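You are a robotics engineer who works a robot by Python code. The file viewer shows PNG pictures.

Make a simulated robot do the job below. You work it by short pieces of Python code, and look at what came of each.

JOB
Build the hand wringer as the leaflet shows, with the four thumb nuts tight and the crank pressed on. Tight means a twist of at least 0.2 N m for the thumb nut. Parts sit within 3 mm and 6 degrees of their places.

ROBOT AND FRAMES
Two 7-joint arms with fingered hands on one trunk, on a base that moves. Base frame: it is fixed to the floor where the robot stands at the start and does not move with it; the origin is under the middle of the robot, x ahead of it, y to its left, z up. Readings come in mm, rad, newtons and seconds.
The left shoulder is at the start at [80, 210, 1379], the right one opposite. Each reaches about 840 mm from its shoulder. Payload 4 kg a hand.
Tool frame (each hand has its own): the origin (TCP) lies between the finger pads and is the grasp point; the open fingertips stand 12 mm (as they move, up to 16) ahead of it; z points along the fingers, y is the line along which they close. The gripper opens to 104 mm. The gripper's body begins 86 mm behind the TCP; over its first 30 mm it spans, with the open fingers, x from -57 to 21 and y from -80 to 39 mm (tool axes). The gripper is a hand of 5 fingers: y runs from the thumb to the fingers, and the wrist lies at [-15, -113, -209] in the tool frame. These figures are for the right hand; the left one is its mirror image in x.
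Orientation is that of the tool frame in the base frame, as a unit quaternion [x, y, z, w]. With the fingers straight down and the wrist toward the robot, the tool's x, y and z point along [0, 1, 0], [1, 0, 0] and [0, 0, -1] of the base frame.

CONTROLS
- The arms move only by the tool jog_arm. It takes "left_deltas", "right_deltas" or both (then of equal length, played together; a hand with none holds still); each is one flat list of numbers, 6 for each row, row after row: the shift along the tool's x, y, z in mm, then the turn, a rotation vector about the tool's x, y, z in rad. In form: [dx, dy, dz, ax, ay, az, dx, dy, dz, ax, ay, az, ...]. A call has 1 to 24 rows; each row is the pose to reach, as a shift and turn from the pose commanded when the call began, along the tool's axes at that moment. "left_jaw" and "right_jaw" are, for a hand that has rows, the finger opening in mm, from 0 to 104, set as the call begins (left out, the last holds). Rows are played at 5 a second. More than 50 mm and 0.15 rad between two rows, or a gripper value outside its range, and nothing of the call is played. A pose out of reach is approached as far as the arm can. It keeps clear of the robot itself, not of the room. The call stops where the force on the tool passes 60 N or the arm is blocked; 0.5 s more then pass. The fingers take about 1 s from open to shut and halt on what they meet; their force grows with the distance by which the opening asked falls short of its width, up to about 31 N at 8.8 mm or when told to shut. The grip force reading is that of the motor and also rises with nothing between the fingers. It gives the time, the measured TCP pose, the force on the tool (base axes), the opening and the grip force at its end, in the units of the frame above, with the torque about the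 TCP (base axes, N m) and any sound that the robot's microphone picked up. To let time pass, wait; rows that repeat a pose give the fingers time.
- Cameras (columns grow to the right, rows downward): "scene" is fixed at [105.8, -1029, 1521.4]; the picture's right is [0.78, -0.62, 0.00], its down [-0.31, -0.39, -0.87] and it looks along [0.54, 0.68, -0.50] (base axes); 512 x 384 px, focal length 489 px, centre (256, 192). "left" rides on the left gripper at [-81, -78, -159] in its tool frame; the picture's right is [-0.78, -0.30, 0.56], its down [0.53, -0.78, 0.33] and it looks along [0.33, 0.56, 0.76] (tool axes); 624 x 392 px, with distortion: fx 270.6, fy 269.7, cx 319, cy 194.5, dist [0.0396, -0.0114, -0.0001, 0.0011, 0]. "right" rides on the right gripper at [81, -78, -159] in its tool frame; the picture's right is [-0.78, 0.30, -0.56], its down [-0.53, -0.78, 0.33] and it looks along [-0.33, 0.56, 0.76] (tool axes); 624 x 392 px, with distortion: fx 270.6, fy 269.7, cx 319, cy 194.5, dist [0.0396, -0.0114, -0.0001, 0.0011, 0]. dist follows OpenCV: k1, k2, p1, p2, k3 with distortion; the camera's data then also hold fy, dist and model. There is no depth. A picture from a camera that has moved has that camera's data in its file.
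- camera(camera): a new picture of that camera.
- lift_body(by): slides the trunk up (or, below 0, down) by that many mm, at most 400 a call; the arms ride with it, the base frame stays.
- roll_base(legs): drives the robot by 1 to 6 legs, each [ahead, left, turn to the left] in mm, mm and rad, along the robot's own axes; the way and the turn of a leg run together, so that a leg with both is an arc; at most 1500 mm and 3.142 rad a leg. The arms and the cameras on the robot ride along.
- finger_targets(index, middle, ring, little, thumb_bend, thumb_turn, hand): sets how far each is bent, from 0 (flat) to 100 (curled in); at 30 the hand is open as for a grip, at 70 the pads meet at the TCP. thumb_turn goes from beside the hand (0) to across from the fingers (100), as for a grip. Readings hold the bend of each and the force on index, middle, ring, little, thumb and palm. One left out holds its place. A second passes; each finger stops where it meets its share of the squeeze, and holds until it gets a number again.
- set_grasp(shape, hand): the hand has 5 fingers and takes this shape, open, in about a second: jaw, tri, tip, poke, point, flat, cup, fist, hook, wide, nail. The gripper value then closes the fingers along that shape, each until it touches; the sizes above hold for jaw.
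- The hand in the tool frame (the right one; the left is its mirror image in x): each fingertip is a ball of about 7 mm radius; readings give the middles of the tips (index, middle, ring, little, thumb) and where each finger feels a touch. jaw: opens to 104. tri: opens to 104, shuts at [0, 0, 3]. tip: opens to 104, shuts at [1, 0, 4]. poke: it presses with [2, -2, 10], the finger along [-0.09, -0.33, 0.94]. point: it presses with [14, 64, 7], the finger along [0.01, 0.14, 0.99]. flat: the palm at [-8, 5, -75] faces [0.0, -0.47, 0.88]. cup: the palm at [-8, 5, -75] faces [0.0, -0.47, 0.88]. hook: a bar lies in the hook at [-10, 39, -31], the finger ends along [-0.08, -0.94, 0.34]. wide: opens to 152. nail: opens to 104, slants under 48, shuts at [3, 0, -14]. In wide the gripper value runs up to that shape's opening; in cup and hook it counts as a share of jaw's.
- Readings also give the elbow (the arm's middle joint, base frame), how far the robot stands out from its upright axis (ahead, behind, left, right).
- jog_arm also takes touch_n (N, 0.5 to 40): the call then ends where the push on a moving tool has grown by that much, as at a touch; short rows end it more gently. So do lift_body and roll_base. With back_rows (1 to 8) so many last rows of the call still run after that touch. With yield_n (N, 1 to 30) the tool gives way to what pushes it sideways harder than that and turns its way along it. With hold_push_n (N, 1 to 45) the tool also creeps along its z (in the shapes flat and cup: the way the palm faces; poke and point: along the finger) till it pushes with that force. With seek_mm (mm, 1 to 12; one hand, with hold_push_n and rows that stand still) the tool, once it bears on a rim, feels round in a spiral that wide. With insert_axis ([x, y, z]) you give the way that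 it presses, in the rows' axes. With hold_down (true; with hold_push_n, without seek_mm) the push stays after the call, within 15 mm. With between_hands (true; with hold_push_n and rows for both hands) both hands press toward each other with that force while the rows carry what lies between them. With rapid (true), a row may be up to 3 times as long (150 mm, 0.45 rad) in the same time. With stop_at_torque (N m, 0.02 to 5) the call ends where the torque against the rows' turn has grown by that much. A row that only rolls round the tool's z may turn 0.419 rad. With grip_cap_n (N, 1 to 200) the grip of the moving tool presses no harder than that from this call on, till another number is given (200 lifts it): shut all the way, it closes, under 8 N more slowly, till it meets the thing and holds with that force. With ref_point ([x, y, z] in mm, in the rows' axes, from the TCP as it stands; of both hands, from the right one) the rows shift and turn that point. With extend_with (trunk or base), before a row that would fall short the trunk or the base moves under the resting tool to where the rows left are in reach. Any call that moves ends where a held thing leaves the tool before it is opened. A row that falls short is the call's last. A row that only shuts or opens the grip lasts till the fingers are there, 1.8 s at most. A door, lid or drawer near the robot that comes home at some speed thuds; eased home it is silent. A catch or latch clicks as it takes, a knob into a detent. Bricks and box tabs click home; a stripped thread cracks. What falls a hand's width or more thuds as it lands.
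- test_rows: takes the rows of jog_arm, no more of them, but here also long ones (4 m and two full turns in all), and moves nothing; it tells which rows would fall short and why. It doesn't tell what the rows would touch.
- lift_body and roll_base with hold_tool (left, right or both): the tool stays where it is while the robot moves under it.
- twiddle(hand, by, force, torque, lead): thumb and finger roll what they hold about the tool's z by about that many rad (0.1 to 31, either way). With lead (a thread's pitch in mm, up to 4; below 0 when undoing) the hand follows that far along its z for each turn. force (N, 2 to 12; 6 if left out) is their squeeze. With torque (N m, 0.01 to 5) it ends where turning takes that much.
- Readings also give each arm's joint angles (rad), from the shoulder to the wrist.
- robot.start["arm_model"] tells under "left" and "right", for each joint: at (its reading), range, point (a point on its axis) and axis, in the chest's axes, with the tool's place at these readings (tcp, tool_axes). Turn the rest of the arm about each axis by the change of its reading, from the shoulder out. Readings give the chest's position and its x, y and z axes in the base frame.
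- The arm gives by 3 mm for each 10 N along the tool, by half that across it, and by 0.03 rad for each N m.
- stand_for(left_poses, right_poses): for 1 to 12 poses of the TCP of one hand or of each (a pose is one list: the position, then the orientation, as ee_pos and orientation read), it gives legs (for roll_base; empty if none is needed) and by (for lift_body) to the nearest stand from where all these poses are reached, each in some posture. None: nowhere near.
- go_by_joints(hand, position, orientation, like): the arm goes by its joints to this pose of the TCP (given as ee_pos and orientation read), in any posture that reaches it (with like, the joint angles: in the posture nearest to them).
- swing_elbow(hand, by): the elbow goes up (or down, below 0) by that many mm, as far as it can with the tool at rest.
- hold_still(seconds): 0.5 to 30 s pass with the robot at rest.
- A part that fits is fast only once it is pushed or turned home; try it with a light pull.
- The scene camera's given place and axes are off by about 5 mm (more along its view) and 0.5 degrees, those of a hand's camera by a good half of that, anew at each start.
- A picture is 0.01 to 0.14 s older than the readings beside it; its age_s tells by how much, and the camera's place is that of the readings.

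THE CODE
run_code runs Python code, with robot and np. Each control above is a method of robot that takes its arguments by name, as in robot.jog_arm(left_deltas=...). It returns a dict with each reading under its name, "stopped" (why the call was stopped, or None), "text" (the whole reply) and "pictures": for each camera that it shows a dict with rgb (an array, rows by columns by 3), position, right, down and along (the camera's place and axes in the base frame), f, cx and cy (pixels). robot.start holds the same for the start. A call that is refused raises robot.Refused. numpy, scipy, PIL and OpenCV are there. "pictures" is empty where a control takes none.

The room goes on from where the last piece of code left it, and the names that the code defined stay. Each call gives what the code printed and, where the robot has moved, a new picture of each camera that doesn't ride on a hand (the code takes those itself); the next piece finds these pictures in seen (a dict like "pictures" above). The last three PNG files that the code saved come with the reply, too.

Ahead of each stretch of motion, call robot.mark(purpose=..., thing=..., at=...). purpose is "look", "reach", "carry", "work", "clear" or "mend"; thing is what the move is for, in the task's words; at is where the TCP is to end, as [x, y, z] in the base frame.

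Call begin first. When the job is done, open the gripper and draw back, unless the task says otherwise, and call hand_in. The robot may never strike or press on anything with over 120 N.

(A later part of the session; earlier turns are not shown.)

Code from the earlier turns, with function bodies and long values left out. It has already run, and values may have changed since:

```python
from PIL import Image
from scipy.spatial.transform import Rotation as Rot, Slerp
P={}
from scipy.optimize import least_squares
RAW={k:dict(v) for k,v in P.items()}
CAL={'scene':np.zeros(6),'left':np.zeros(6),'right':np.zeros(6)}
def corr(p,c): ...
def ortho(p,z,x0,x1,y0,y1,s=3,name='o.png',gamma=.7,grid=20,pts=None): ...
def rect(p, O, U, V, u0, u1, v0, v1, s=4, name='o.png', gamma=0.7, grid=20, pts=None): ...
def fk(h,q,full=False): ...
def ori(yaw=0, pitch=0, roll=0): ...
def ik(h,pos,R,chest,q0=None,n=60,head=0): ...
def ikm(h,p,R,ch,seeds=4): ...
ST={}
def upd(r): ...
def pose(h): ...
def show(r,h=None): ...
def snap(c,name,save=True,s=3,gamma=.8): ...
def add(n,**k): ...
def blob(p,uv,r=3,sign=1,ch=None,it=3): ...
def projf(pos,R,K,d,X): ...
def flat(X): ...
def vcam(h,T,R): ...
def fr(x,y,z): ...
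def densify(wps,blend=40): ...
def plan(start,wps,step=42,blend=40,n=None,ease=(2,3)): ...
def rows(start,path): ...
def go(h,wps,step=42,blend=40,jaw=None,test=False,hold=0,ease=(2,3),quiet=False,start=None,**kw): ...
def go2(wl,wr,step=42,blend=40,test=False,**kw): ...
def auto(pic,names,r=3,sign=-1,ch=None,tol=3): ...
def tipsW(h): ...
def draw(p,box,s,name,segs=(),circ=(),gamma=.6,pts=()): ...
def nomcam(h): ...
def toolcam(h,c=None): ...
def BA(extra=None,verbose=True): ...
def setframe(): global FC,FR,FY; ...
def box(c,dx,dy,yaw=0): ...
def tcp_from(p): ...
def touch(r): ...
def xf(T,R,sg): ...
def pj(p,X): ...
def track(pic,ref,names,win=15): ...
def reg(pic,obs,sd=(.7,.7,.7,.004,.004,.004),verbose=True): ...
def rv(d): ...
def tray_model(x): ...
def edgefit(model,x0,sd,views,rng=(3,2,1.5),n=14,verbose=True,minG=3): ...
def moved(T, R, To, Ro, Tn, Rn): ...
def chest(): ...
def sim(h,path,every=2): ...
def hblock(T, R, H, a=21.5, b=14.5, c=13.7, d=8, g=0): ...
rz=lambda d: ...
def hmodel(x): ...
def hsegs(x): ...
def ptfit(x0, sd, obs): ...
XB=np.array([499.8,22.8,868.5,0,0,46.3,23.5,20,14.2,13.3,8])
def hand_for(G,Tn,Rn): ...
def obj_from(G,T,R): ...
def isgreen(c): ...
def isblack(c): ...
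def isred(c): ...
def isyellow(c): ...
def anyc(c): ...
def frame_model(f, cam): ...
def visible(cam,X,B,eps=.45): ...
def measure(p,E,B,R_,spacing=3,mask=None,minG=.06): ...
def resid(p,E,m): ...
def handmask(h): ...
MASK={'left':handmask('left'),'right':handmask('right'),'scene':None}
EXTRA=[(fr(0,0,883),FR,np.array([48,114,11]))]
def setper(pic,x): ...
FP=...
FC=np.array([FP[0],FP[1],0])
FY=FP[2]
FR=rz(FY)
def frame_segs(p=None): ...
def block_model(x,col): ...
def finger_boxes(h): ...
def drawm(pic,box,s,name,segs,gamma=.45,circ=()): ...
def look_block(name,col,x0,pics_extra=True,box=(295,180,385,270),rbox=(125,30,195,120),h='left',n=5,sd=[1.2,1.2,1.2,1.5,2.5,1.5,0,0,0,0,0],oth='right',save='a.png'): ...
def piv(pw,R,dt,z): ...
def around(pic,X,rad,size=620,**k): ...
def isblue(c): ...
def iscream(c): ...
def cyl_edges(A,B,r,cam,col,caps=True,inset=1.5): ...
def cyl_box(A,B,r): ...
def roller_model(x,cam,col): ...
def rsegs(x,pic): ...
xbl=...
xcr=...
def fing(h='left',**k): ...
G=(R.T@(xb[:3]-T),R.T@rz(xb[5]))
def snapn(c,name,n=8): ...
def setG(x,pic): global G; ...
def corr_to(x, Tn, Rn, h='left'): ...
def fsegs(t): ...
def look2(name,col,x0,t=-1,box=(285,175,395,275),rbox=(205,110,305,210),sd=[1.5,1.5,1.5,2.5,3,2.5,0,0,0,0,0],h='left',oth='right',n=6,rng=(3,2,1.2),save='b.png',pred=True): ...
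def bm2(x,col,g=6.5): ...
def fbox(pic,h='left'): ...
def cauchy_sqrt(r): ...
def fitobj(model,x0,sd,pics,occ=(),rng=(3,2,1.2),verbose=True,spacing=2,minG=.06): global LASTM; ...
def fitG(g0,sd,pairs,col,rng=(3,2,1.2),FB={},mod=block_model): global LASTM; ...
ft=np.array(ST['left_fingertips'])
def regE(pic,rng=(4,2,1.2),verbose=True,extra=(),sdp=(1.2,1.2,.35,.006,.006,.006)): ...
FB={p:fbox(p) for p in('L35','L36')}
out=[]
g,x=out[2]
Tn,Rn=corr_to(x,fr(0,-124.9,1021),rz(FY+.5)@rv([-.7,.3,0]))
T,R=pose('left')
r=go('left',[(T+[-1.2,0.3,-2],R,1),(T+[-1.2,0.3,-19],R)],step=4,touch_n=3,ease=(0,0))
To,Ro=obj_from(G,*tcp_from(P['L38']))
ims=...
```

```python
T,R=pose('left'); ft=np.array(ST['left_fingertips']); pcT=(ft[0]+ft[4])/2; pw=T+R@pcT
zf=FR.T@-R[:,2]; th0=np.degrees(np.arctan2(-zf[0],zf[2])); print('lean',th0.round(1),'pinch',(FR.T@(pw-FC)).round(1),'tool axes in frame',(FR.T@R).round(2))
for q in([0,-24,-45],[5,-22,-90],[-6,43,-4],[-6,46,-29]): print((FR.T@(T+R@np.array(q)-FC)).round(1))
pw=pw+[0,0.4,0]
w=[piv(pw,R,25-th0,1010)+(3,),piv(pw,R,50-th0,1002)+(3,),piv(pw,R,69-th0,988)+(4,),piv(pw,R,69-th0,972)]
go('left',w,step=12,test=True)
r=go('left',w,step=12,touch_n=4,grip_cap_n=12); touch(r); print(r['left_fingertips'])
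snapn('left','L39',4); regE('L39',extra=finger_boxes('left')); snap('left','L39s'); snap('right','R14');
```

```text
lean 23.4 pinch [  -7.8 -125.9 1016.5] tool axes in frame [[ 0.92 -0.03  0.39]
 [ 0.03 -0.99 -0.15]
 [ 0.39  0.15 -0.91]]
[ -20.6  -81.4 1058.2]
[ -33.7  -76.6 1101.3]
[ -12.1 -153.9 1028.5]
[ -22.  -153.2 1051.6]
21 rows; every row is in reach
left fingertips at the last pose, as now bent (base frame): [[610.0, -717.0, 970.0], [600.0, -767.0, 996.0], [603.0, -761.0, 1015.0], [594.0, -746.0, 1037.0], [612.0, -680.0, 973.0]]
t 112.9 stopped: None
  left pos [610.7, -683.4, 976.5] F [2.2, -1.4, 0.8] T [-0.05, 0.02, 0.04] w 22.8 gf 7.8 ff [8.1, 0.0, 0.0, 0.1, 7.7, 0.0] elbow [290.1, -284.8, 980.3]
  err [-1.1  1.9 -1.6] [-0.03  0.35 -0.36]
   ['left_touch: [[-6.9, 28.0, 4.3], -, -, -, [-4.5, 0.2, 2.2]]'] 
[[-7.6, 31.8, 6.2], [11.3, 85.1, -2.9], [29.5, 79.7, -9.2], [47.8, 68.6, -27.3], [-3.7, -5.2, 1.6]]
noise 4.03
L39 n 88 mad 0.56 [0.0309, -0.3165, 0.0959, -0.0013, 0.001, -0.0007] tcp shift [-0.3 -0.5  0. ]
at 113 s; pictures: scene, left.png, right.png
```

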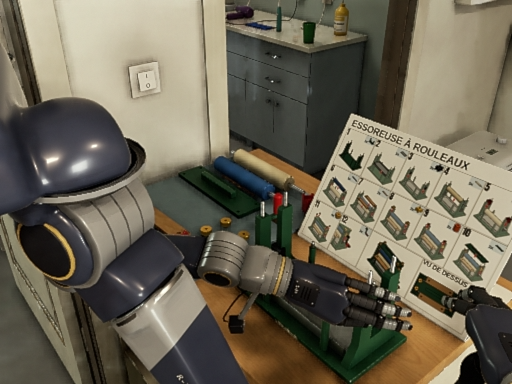

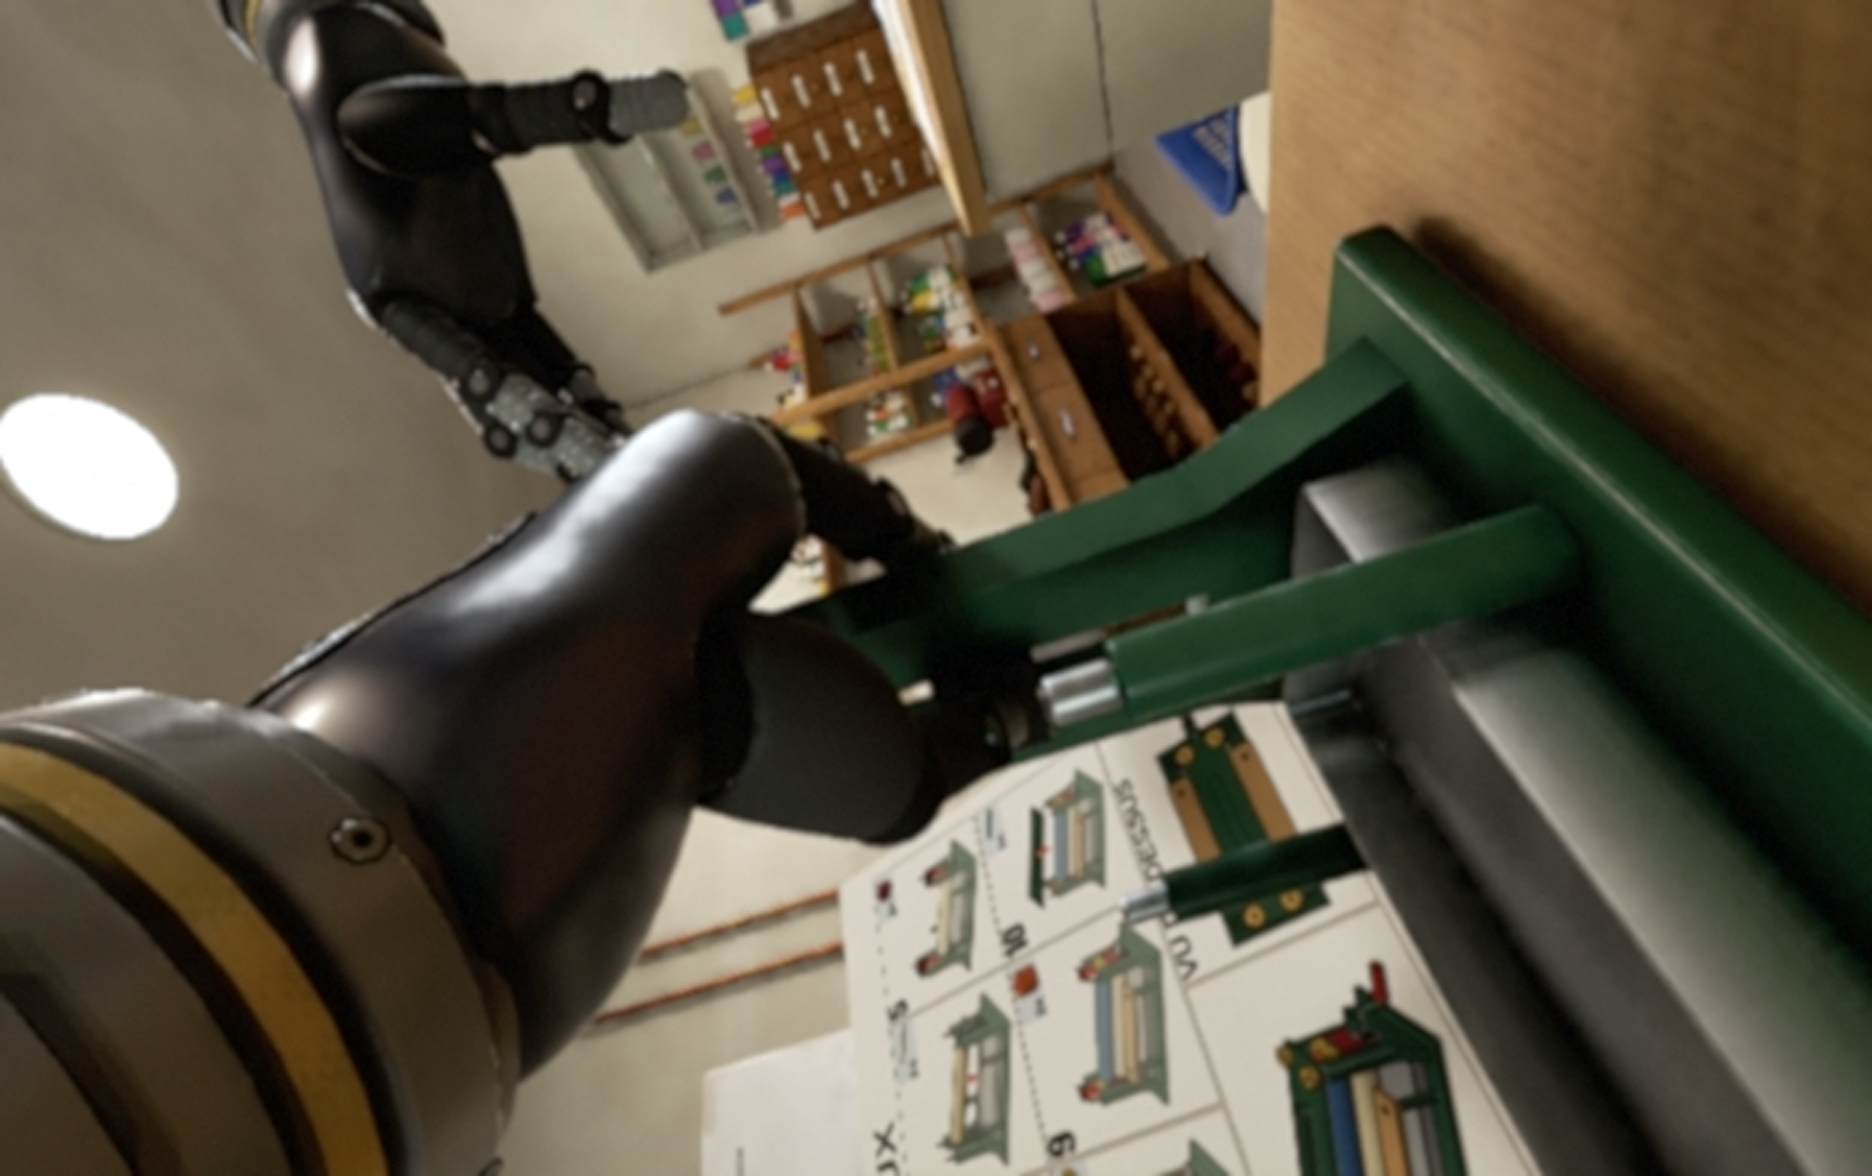

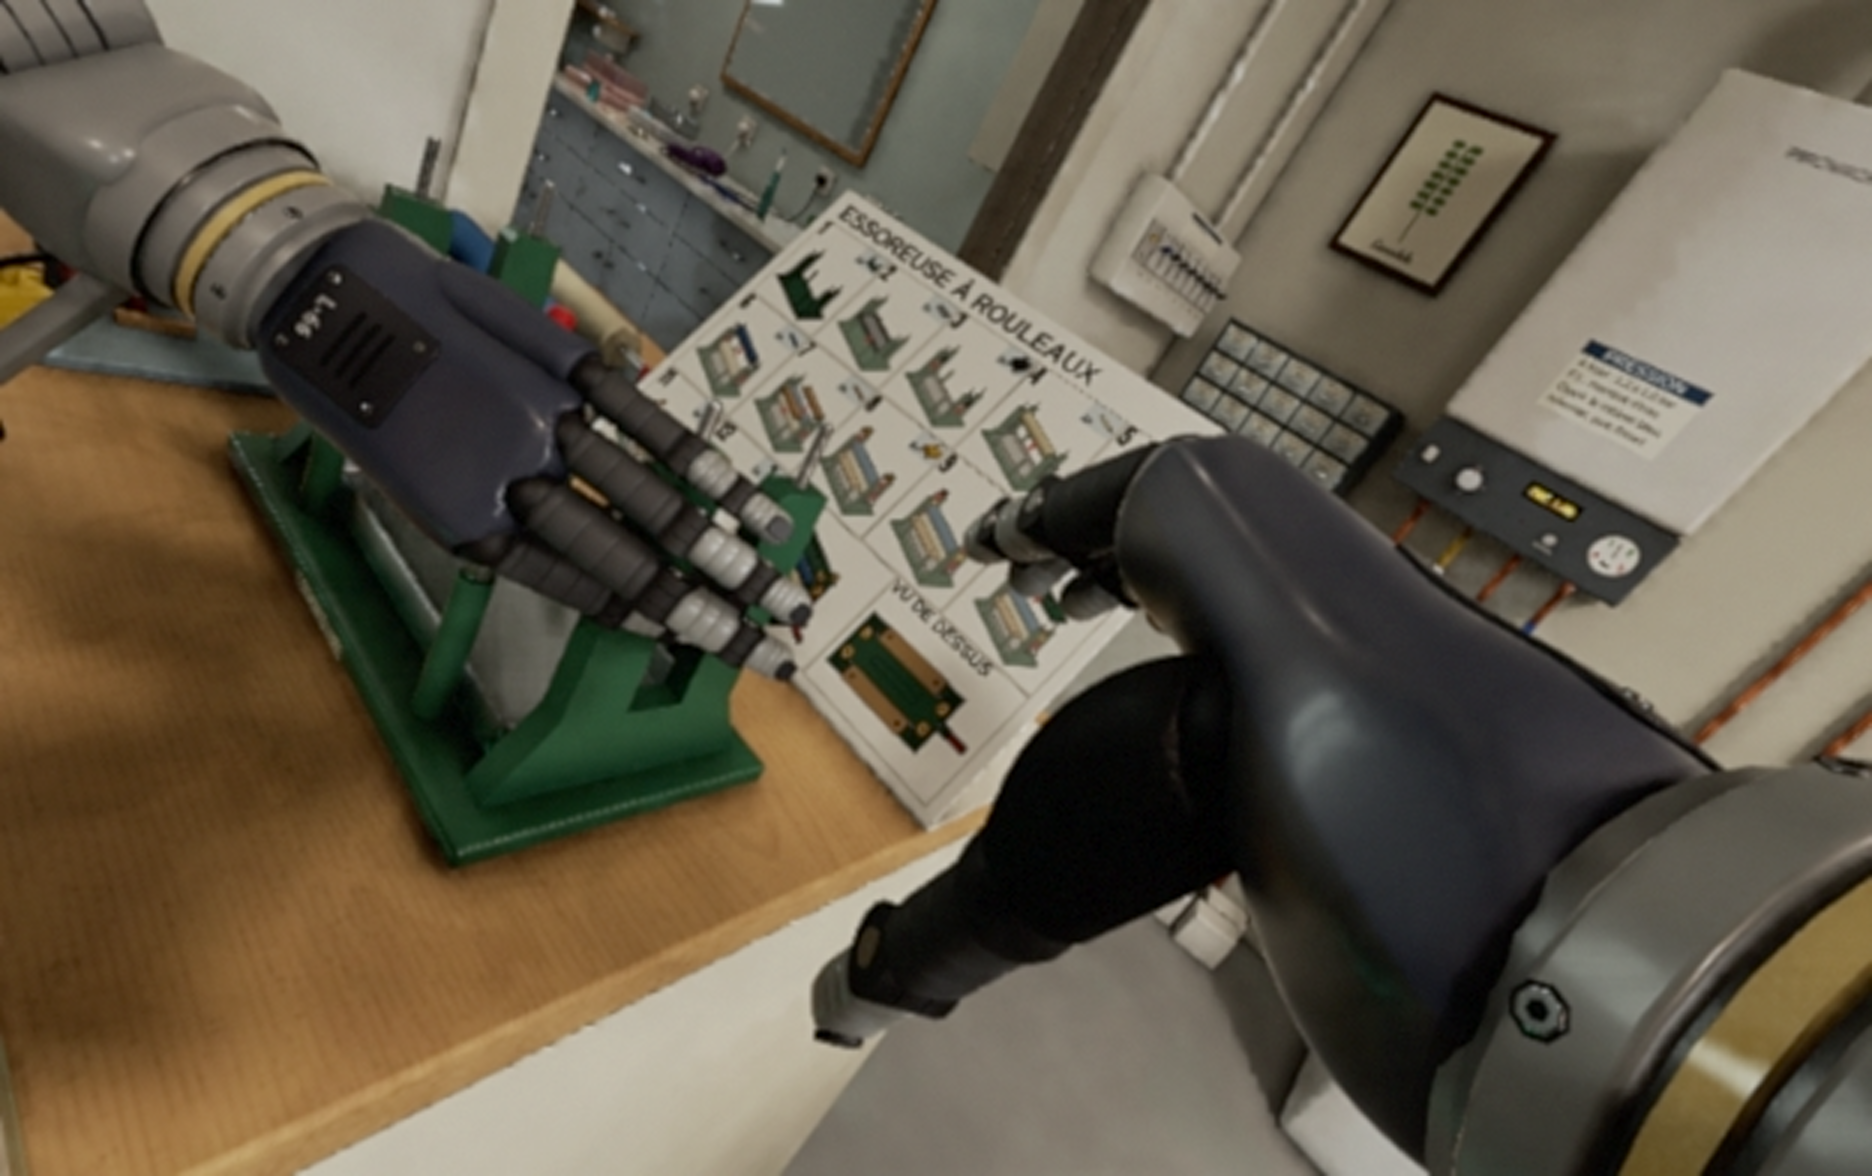

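```python
T,R=pose('left')
r=go('left',[(T+[.8,-.6,-3],R,1),(T+[.8,-.6,-15],R)],step=4,touch_n=3,ease=(0,0)); touch(r)
robot.mark(purpose='clear',thing='black bearing block',at=[550,-680,1055])
r=fing(index=44,thumb_bend=64); print([l for l in r['text'].split('\n') if 'sound' in l or 'hear' in l])
snap('left','L40s'); snapn('right','R15',4); regE('R15',extra=finger_boxes('left'))
draw(P['R15'],(170,170,280,270),9,'a.png',gamma=.45,segs=hblock(fr(0,-124.9,914.6),FR,*XB[6:11]));
```

```text
t 114.2 stopped: None
  left pos [611.1, -684.0, 963.6] F [-1.4, -0.5, 0.7] T [0.02, 0.08, 0.03] w 22.8 gf 8.7 ff [8.1, 0.0, 0.0, 0.0, 8.1, 0.0] elbow [285.4, -282.2, 979.7]
  err [-0.4  0.   2.1] [0. 0. 0.]
   ['left_touch: [[-7.2, 27.7, 3.8], -, -, -, [-3.2, 0.2, 3.9]]'] 
t 115.5 None bend [41.0, 15.0, 15.0, 15.0, 66.0, 99.0] ff [0.0, 0.1, 0.0, 0.0, 0.1, 0.0] w 45.7 F [0.2, 0.06, 0.2] 
  tips [[-6.6, 44.7, 3.9], [11.3, 85.1, -2.9], [29.5, 79.7, -9.2], [47.8, 68.6, -27.3], [-3.7, -15.6, 4.1]] None
[]
noise 3.12
R15 n 150 mad 0.36 [-0.4938, -0.5599, 0.011, -0.0024, 0.0004, 0.0003] tcp shift [-0.2  1.   0.5]
at 115 s; pictures: scene, left.png, a.png
```

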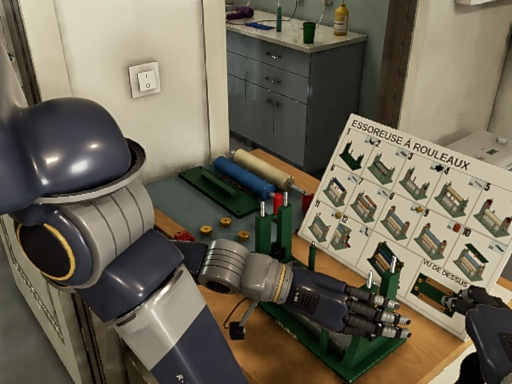

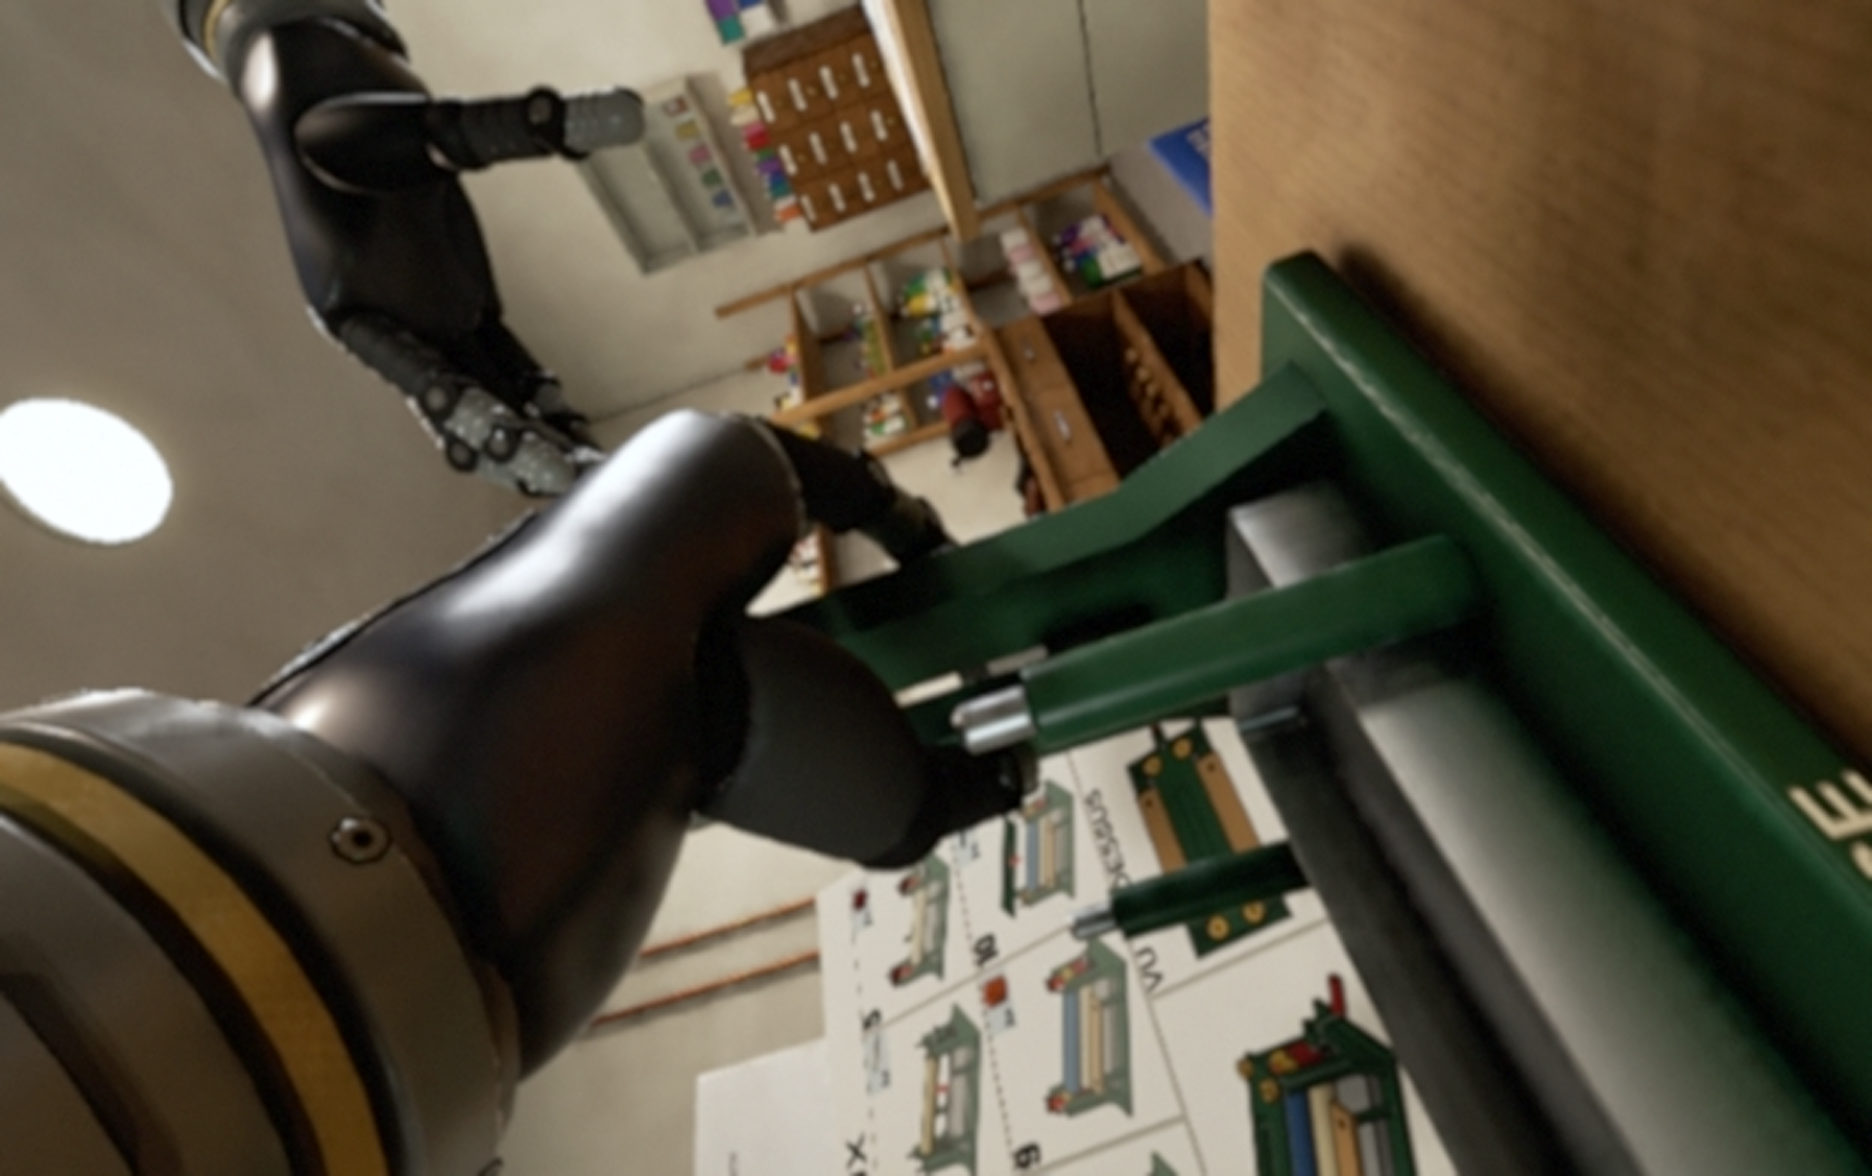

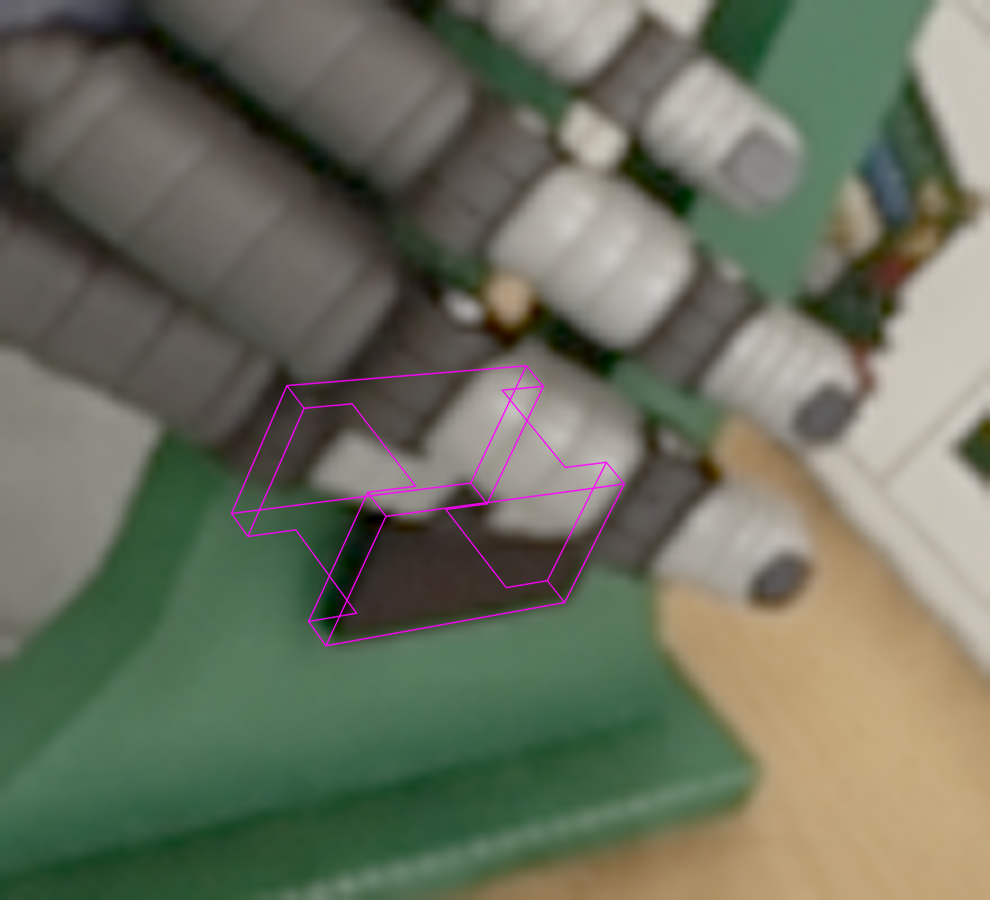

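```python
print(np.round(xcr,2),np.round(xbl,2))
T,R=pose('left')
Rc=ori(0,4,0); Tc=np.array([882.4,-116,890.])-Rc@np.array([0,0,1.])
w1=[(T+[-5,0,22],R,12),(T+[-62,0,85],R)]
w2=[(np.array([555,-560,1125.]),ori(-62,0,42),60),(np.array([700,-310,1085.]),ori(-18,3,12),80),(Tc+[-12,0,110],Rc,35),(Tc+[0,0,62],Rc)]
go('left',w1,step=25,test=True); go('left',w2,step=48,test=True,start=w1[-1][:2])
for pt in(0,4,10): print(ikm('left',Tc,ori(0,pt,0),chest())[1:])
```

```text
[ 882.36 -103.33  889.96    0.      0.      0.15   20.31  108.91    4.1
  142.    168.  ] [ 809.57 -103.73  890.23    0.      0.     -0.42   21.18  108.1     5.25
  141.42  140.78]
7 rows; every row is in reach
left fingertips at the last pose, as now bent (base frame): [[545.0, -730.0, 1044.0], [539.0, -768.0, 1066.0], [541.0, -761.0, 1085.0], [533.0, -746.0, 1107.0], [554.0, -670.0, 1042.0]]
21 rows; every row is in reach
left fingertips at the last pose, as now bent (base frame): [[926.0, -121.0, 950.0], [965.0, -104.0, 960.0], [959.0, -85.0, 966.0], [946.0, -67.0, 983.0], [865.0, -119.0, 946.0]]
(np.float64(1.5204711252396647e-13), np.float64(0.43150022601692783), array([ 479.09017605, -181.24834716, 1099.35182188]))
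(np.float64(5.185581605563786e-13), np.float64(0.5457306849520777), array([ 466.67157596, -187.11877613, 1080.80528588]))
(np.float64(3.9593418361330287e-13), np.float64(0.6720208857547204), array([ 448.50026268, -192.60776685, 1058.41135681]))
at 115 s; pictures: scene
```

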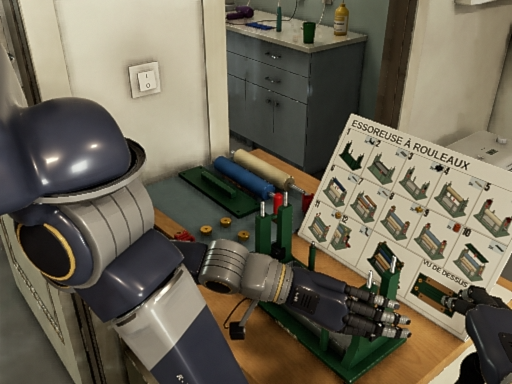

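```python
r=go('left',w1,step=25,ease=(2,0)); touch(r)
robot.mark(purpose='reach',thing='cream roller',at=Tc.round().tolist())
r=go('left',w2,step=48,jaw=56,start=w1[-1][:2],ease=(1,3),grip_cap_n=200); touch(r); print(r['left_shape'],r['left_fingertips'])
snapn('left','L41',5); snap('left','L41s'); snapn('right','R16',5); regE('R16')
xc=xcr.copy(); xc[6]=20.8; xc[8]=5.3
draw(P['L41'],(150,100,624,392),4,'a.png',gamma=.5,segs=rsegs(xc,'L41')+rsegs(xbl,'L41'),pts=list(tipsW('left')));
draw(P['R16'],(110,90,290,270),6,'b.png',gamma=.45,segs=hblock(fr(0,-124.9,914.6),FR,*XB[6:11])+hblock(fr(0,124.9,914.6),FR,*XB[6:11]));
```

```text
t 117.2 stopped: None
  left pos [549.0, -684.1, 1049.0] F [-0.6, 0.7, -0.1] T [-0.03, 0.02, 0.01] w 42.1 gf 0.1 ff [0.0, 0.0, 0.0, 0.0, 0.0, 0.0] elbow [279.2, -293.0, 980.3]
  err [-0.4  0.3  0.7] [0. 0. 0.]
   [] 
t 121.9 stopped: None
  left pos [879.3, -113.3, 949.8] F [-0.7, 1.2, 0.4] T [0.03, 0.0, -0.03] w 56.5 gf 0.1 ff [0.0, 0.0, 0.0, 0.0, 0.0, 0.1] elbow [480.6, -230.0, 1105.1]
  err [-3.   2.7 -3.2] [-0.08  0.03  0.08]
   [] 
jaw [[-5.7, 34.4, 3.7], [11.2, 34.6, 3.5], [28.5, 35.2, 0.5], [43.0, 37.0, -11.9], [0.1, -36.0, 3.6]]
R16 n 302 mad 0.34 [-0.737, -0.5816, 0.0111, -0.0022, 0.0004, -0.0006] tcp shift [-0.4  1.2  0.4]
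at 122 s; pictures: scene, left.png, a.png, b.png
```

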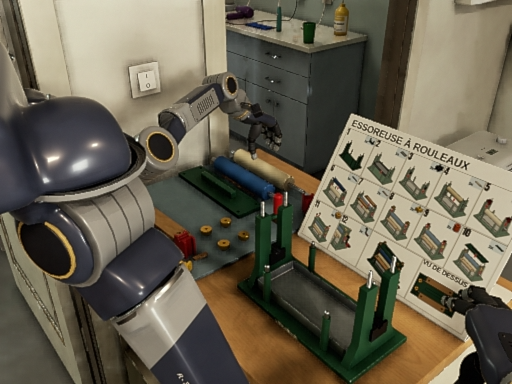

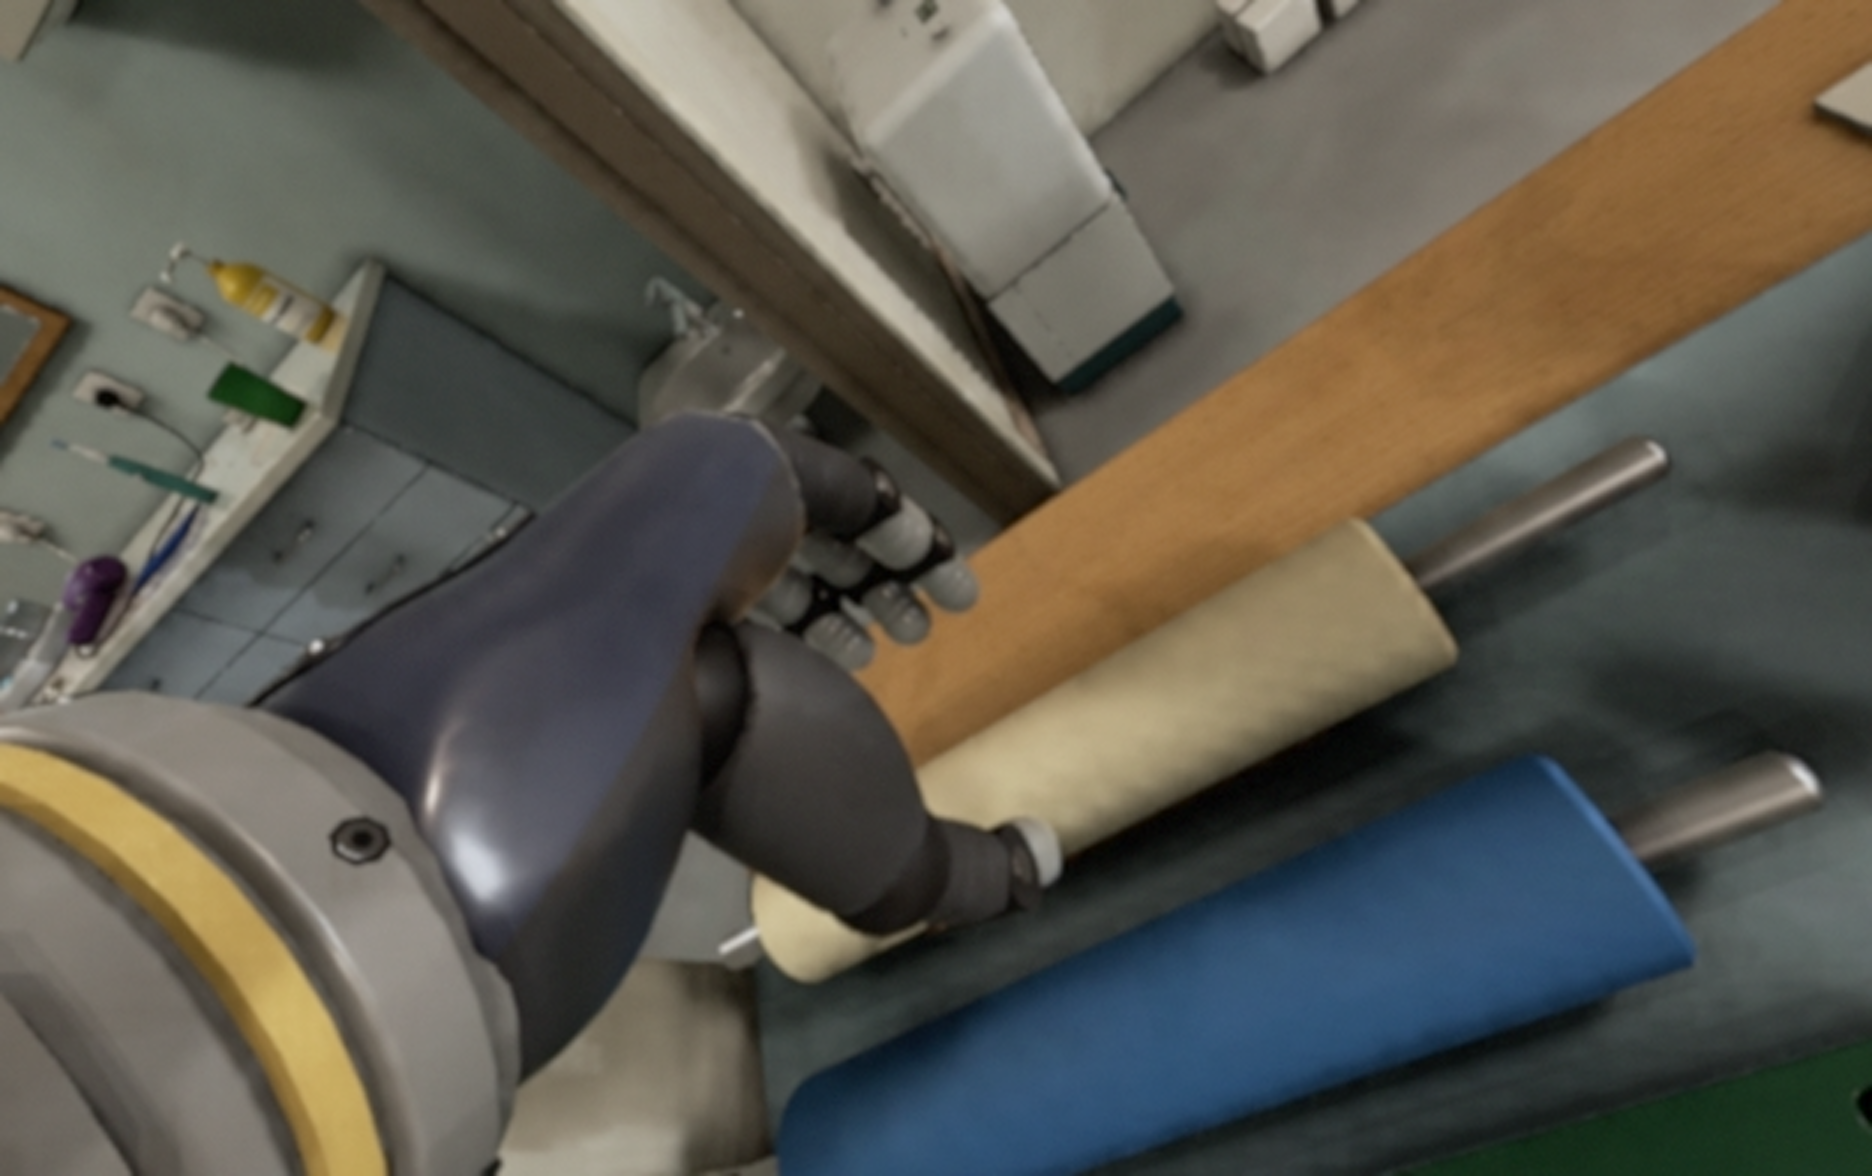

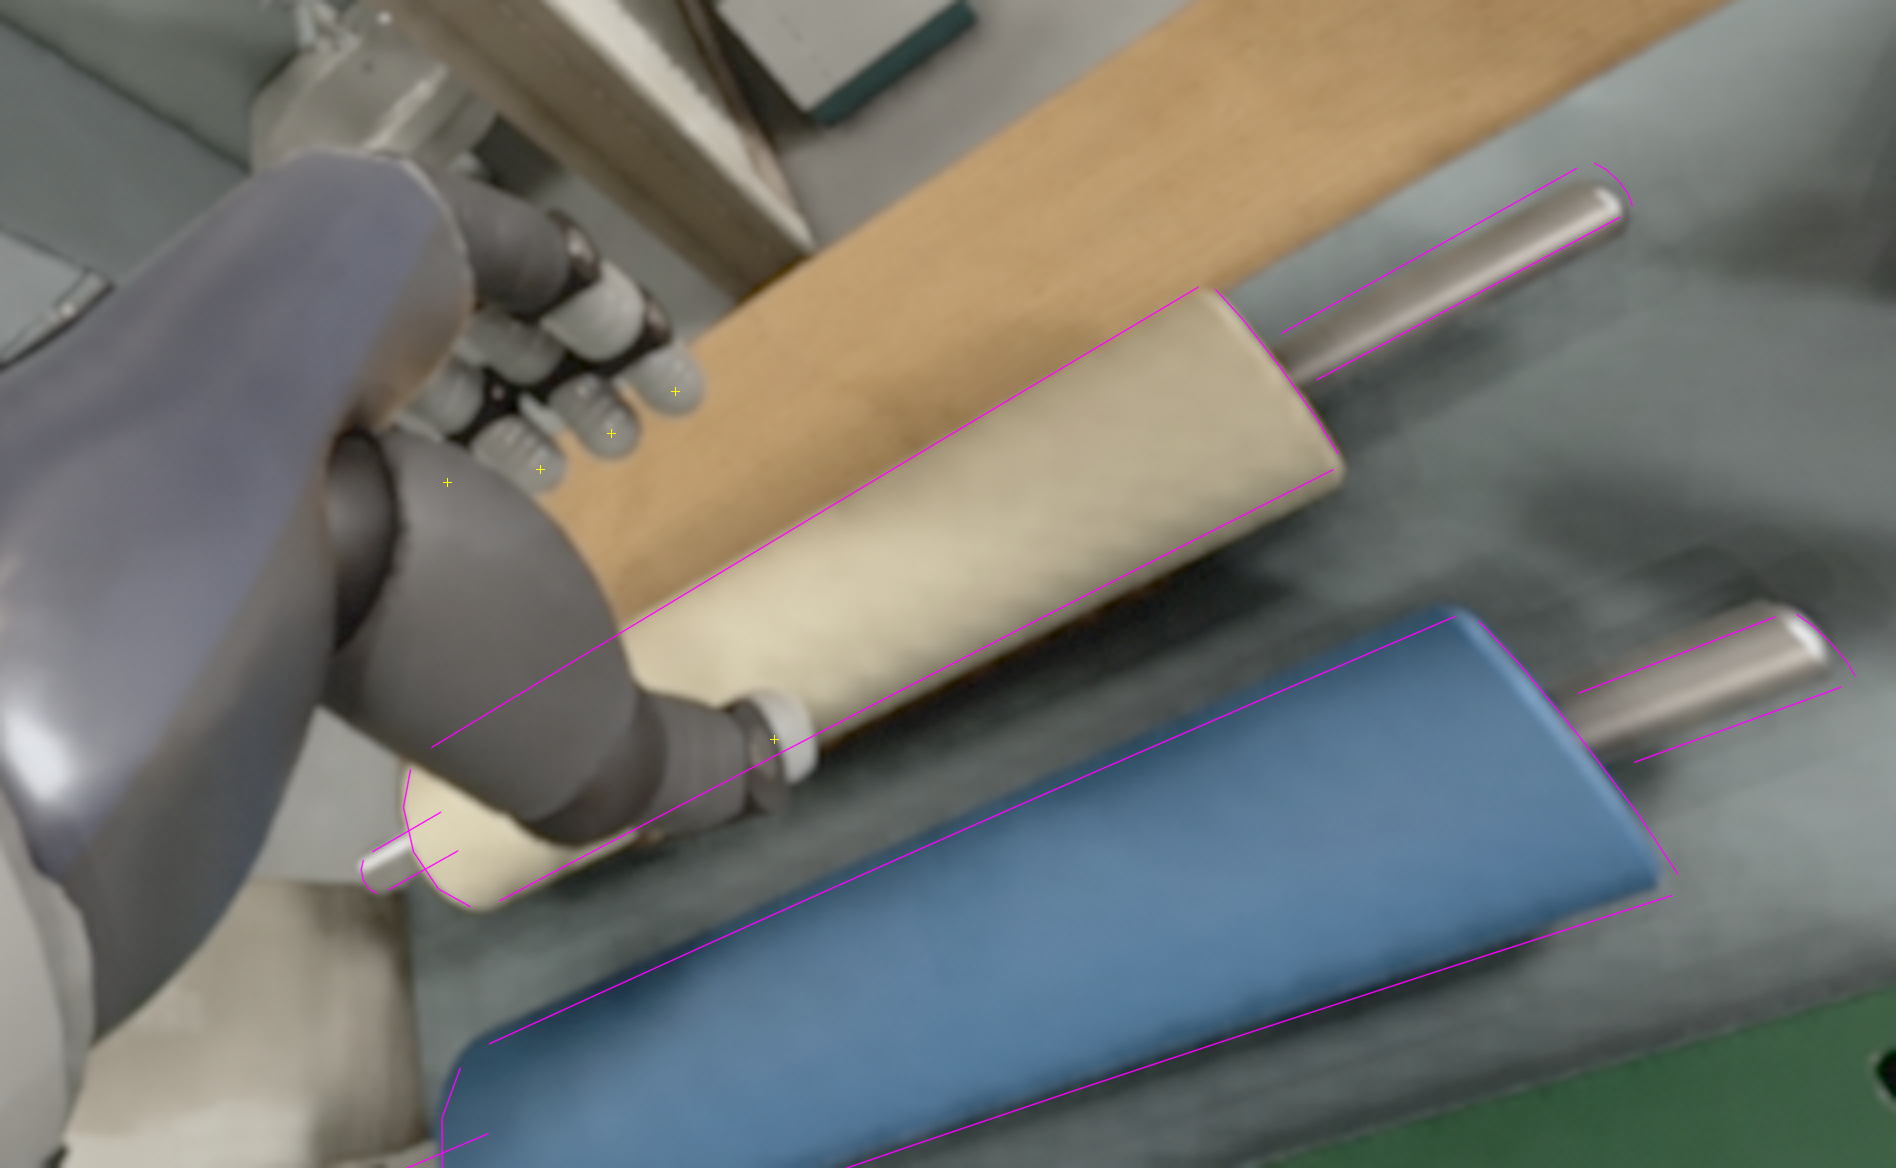

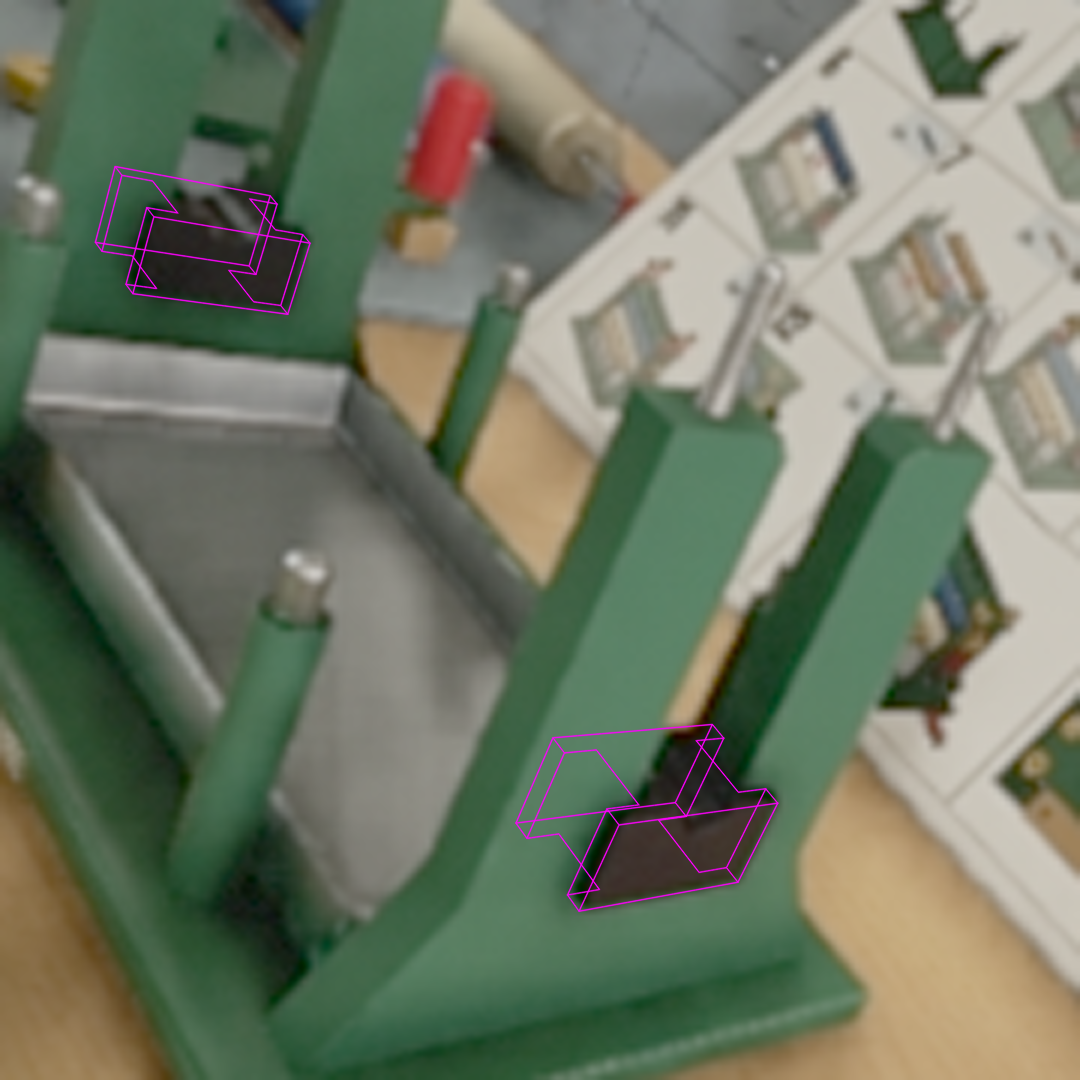

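```python
xc=fitobj(lambda x,c:roller_model(x,c,iscream),xc,[3,3,.5,0,0,2,.5,1,.4,1,1.5],['L41'],finger_boxes('left'),rng=(6,4,2,1.5))
xb_=fitobj(lambda x,c:roller_model(x,c,isblue),xbl,[3,3,.5,0,0,2,.5,1,.4,1,1.5],['L41'],finger_boxes('left'),rng=(6,4,2,1.5))
Rc=ori(xc[5],3,0); Tc=np.array([xc[0]+.8,xc[1]-14,891.]); print(Tc)
r=go('left',[(Tc+[0,0,36],Rc,12),(Tc,Rc)],step=12,touch_n=3); touch(r); print(tipsW('left').round(1))
snapn('left','L42',4); draw(P['L42'],(150,60,624,392),4,'a.png',gamma=.5,segs=rsegs(xc,'L42'),pts=list(tipsW('left')));
```

```text
fit [882.16, -103.81, 890.09, 0.0, 0.0, 0.03, 22.45, 108.11, 4.28, 143.68, 165.85] sd [0.23, 0.24, 0.45, 0.05, 0.21, 0.28, 0.08, 0.57, 0.42] {'L41': 107}
fit [811.59, -103.36, 890.25, 0.0, 0.0, -1.28, 21.75, 108.04, 4.17, 141.42, 140.7] sd [0.12, 0.26, 0.47, 0.05, 0.12, 0.29, 0.05, 1.0, 0.39] {'L41': 118}
[ 882.96367525 -117.81002584  891.        ]
t 124.7 stopped: None
  left pos [884.7, -119.0, 891.9] F [-0.2, -0.3, -0.3] T [0.03, -0.02, 0.01] w 56.5 gf 0.1 ff [0.0, 0.0, 0.0, 0.1, 0.1, 0.1] elbow [481.1, -215.0, 1098.7]
  err [ 1.7 -1.2  0.9] [-0.16 -0.08  0.05]
   [] 
[[ 919.3 -124.7  890.1]
 [ 919.4 -107.8  890.2]
 [ 919.8  -90.4  893.2]
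 [ 920.9  -75.9  905.6]
 [ 848.9 -119.   886.4]]
at 125 s; pictures: scene, a.png
```

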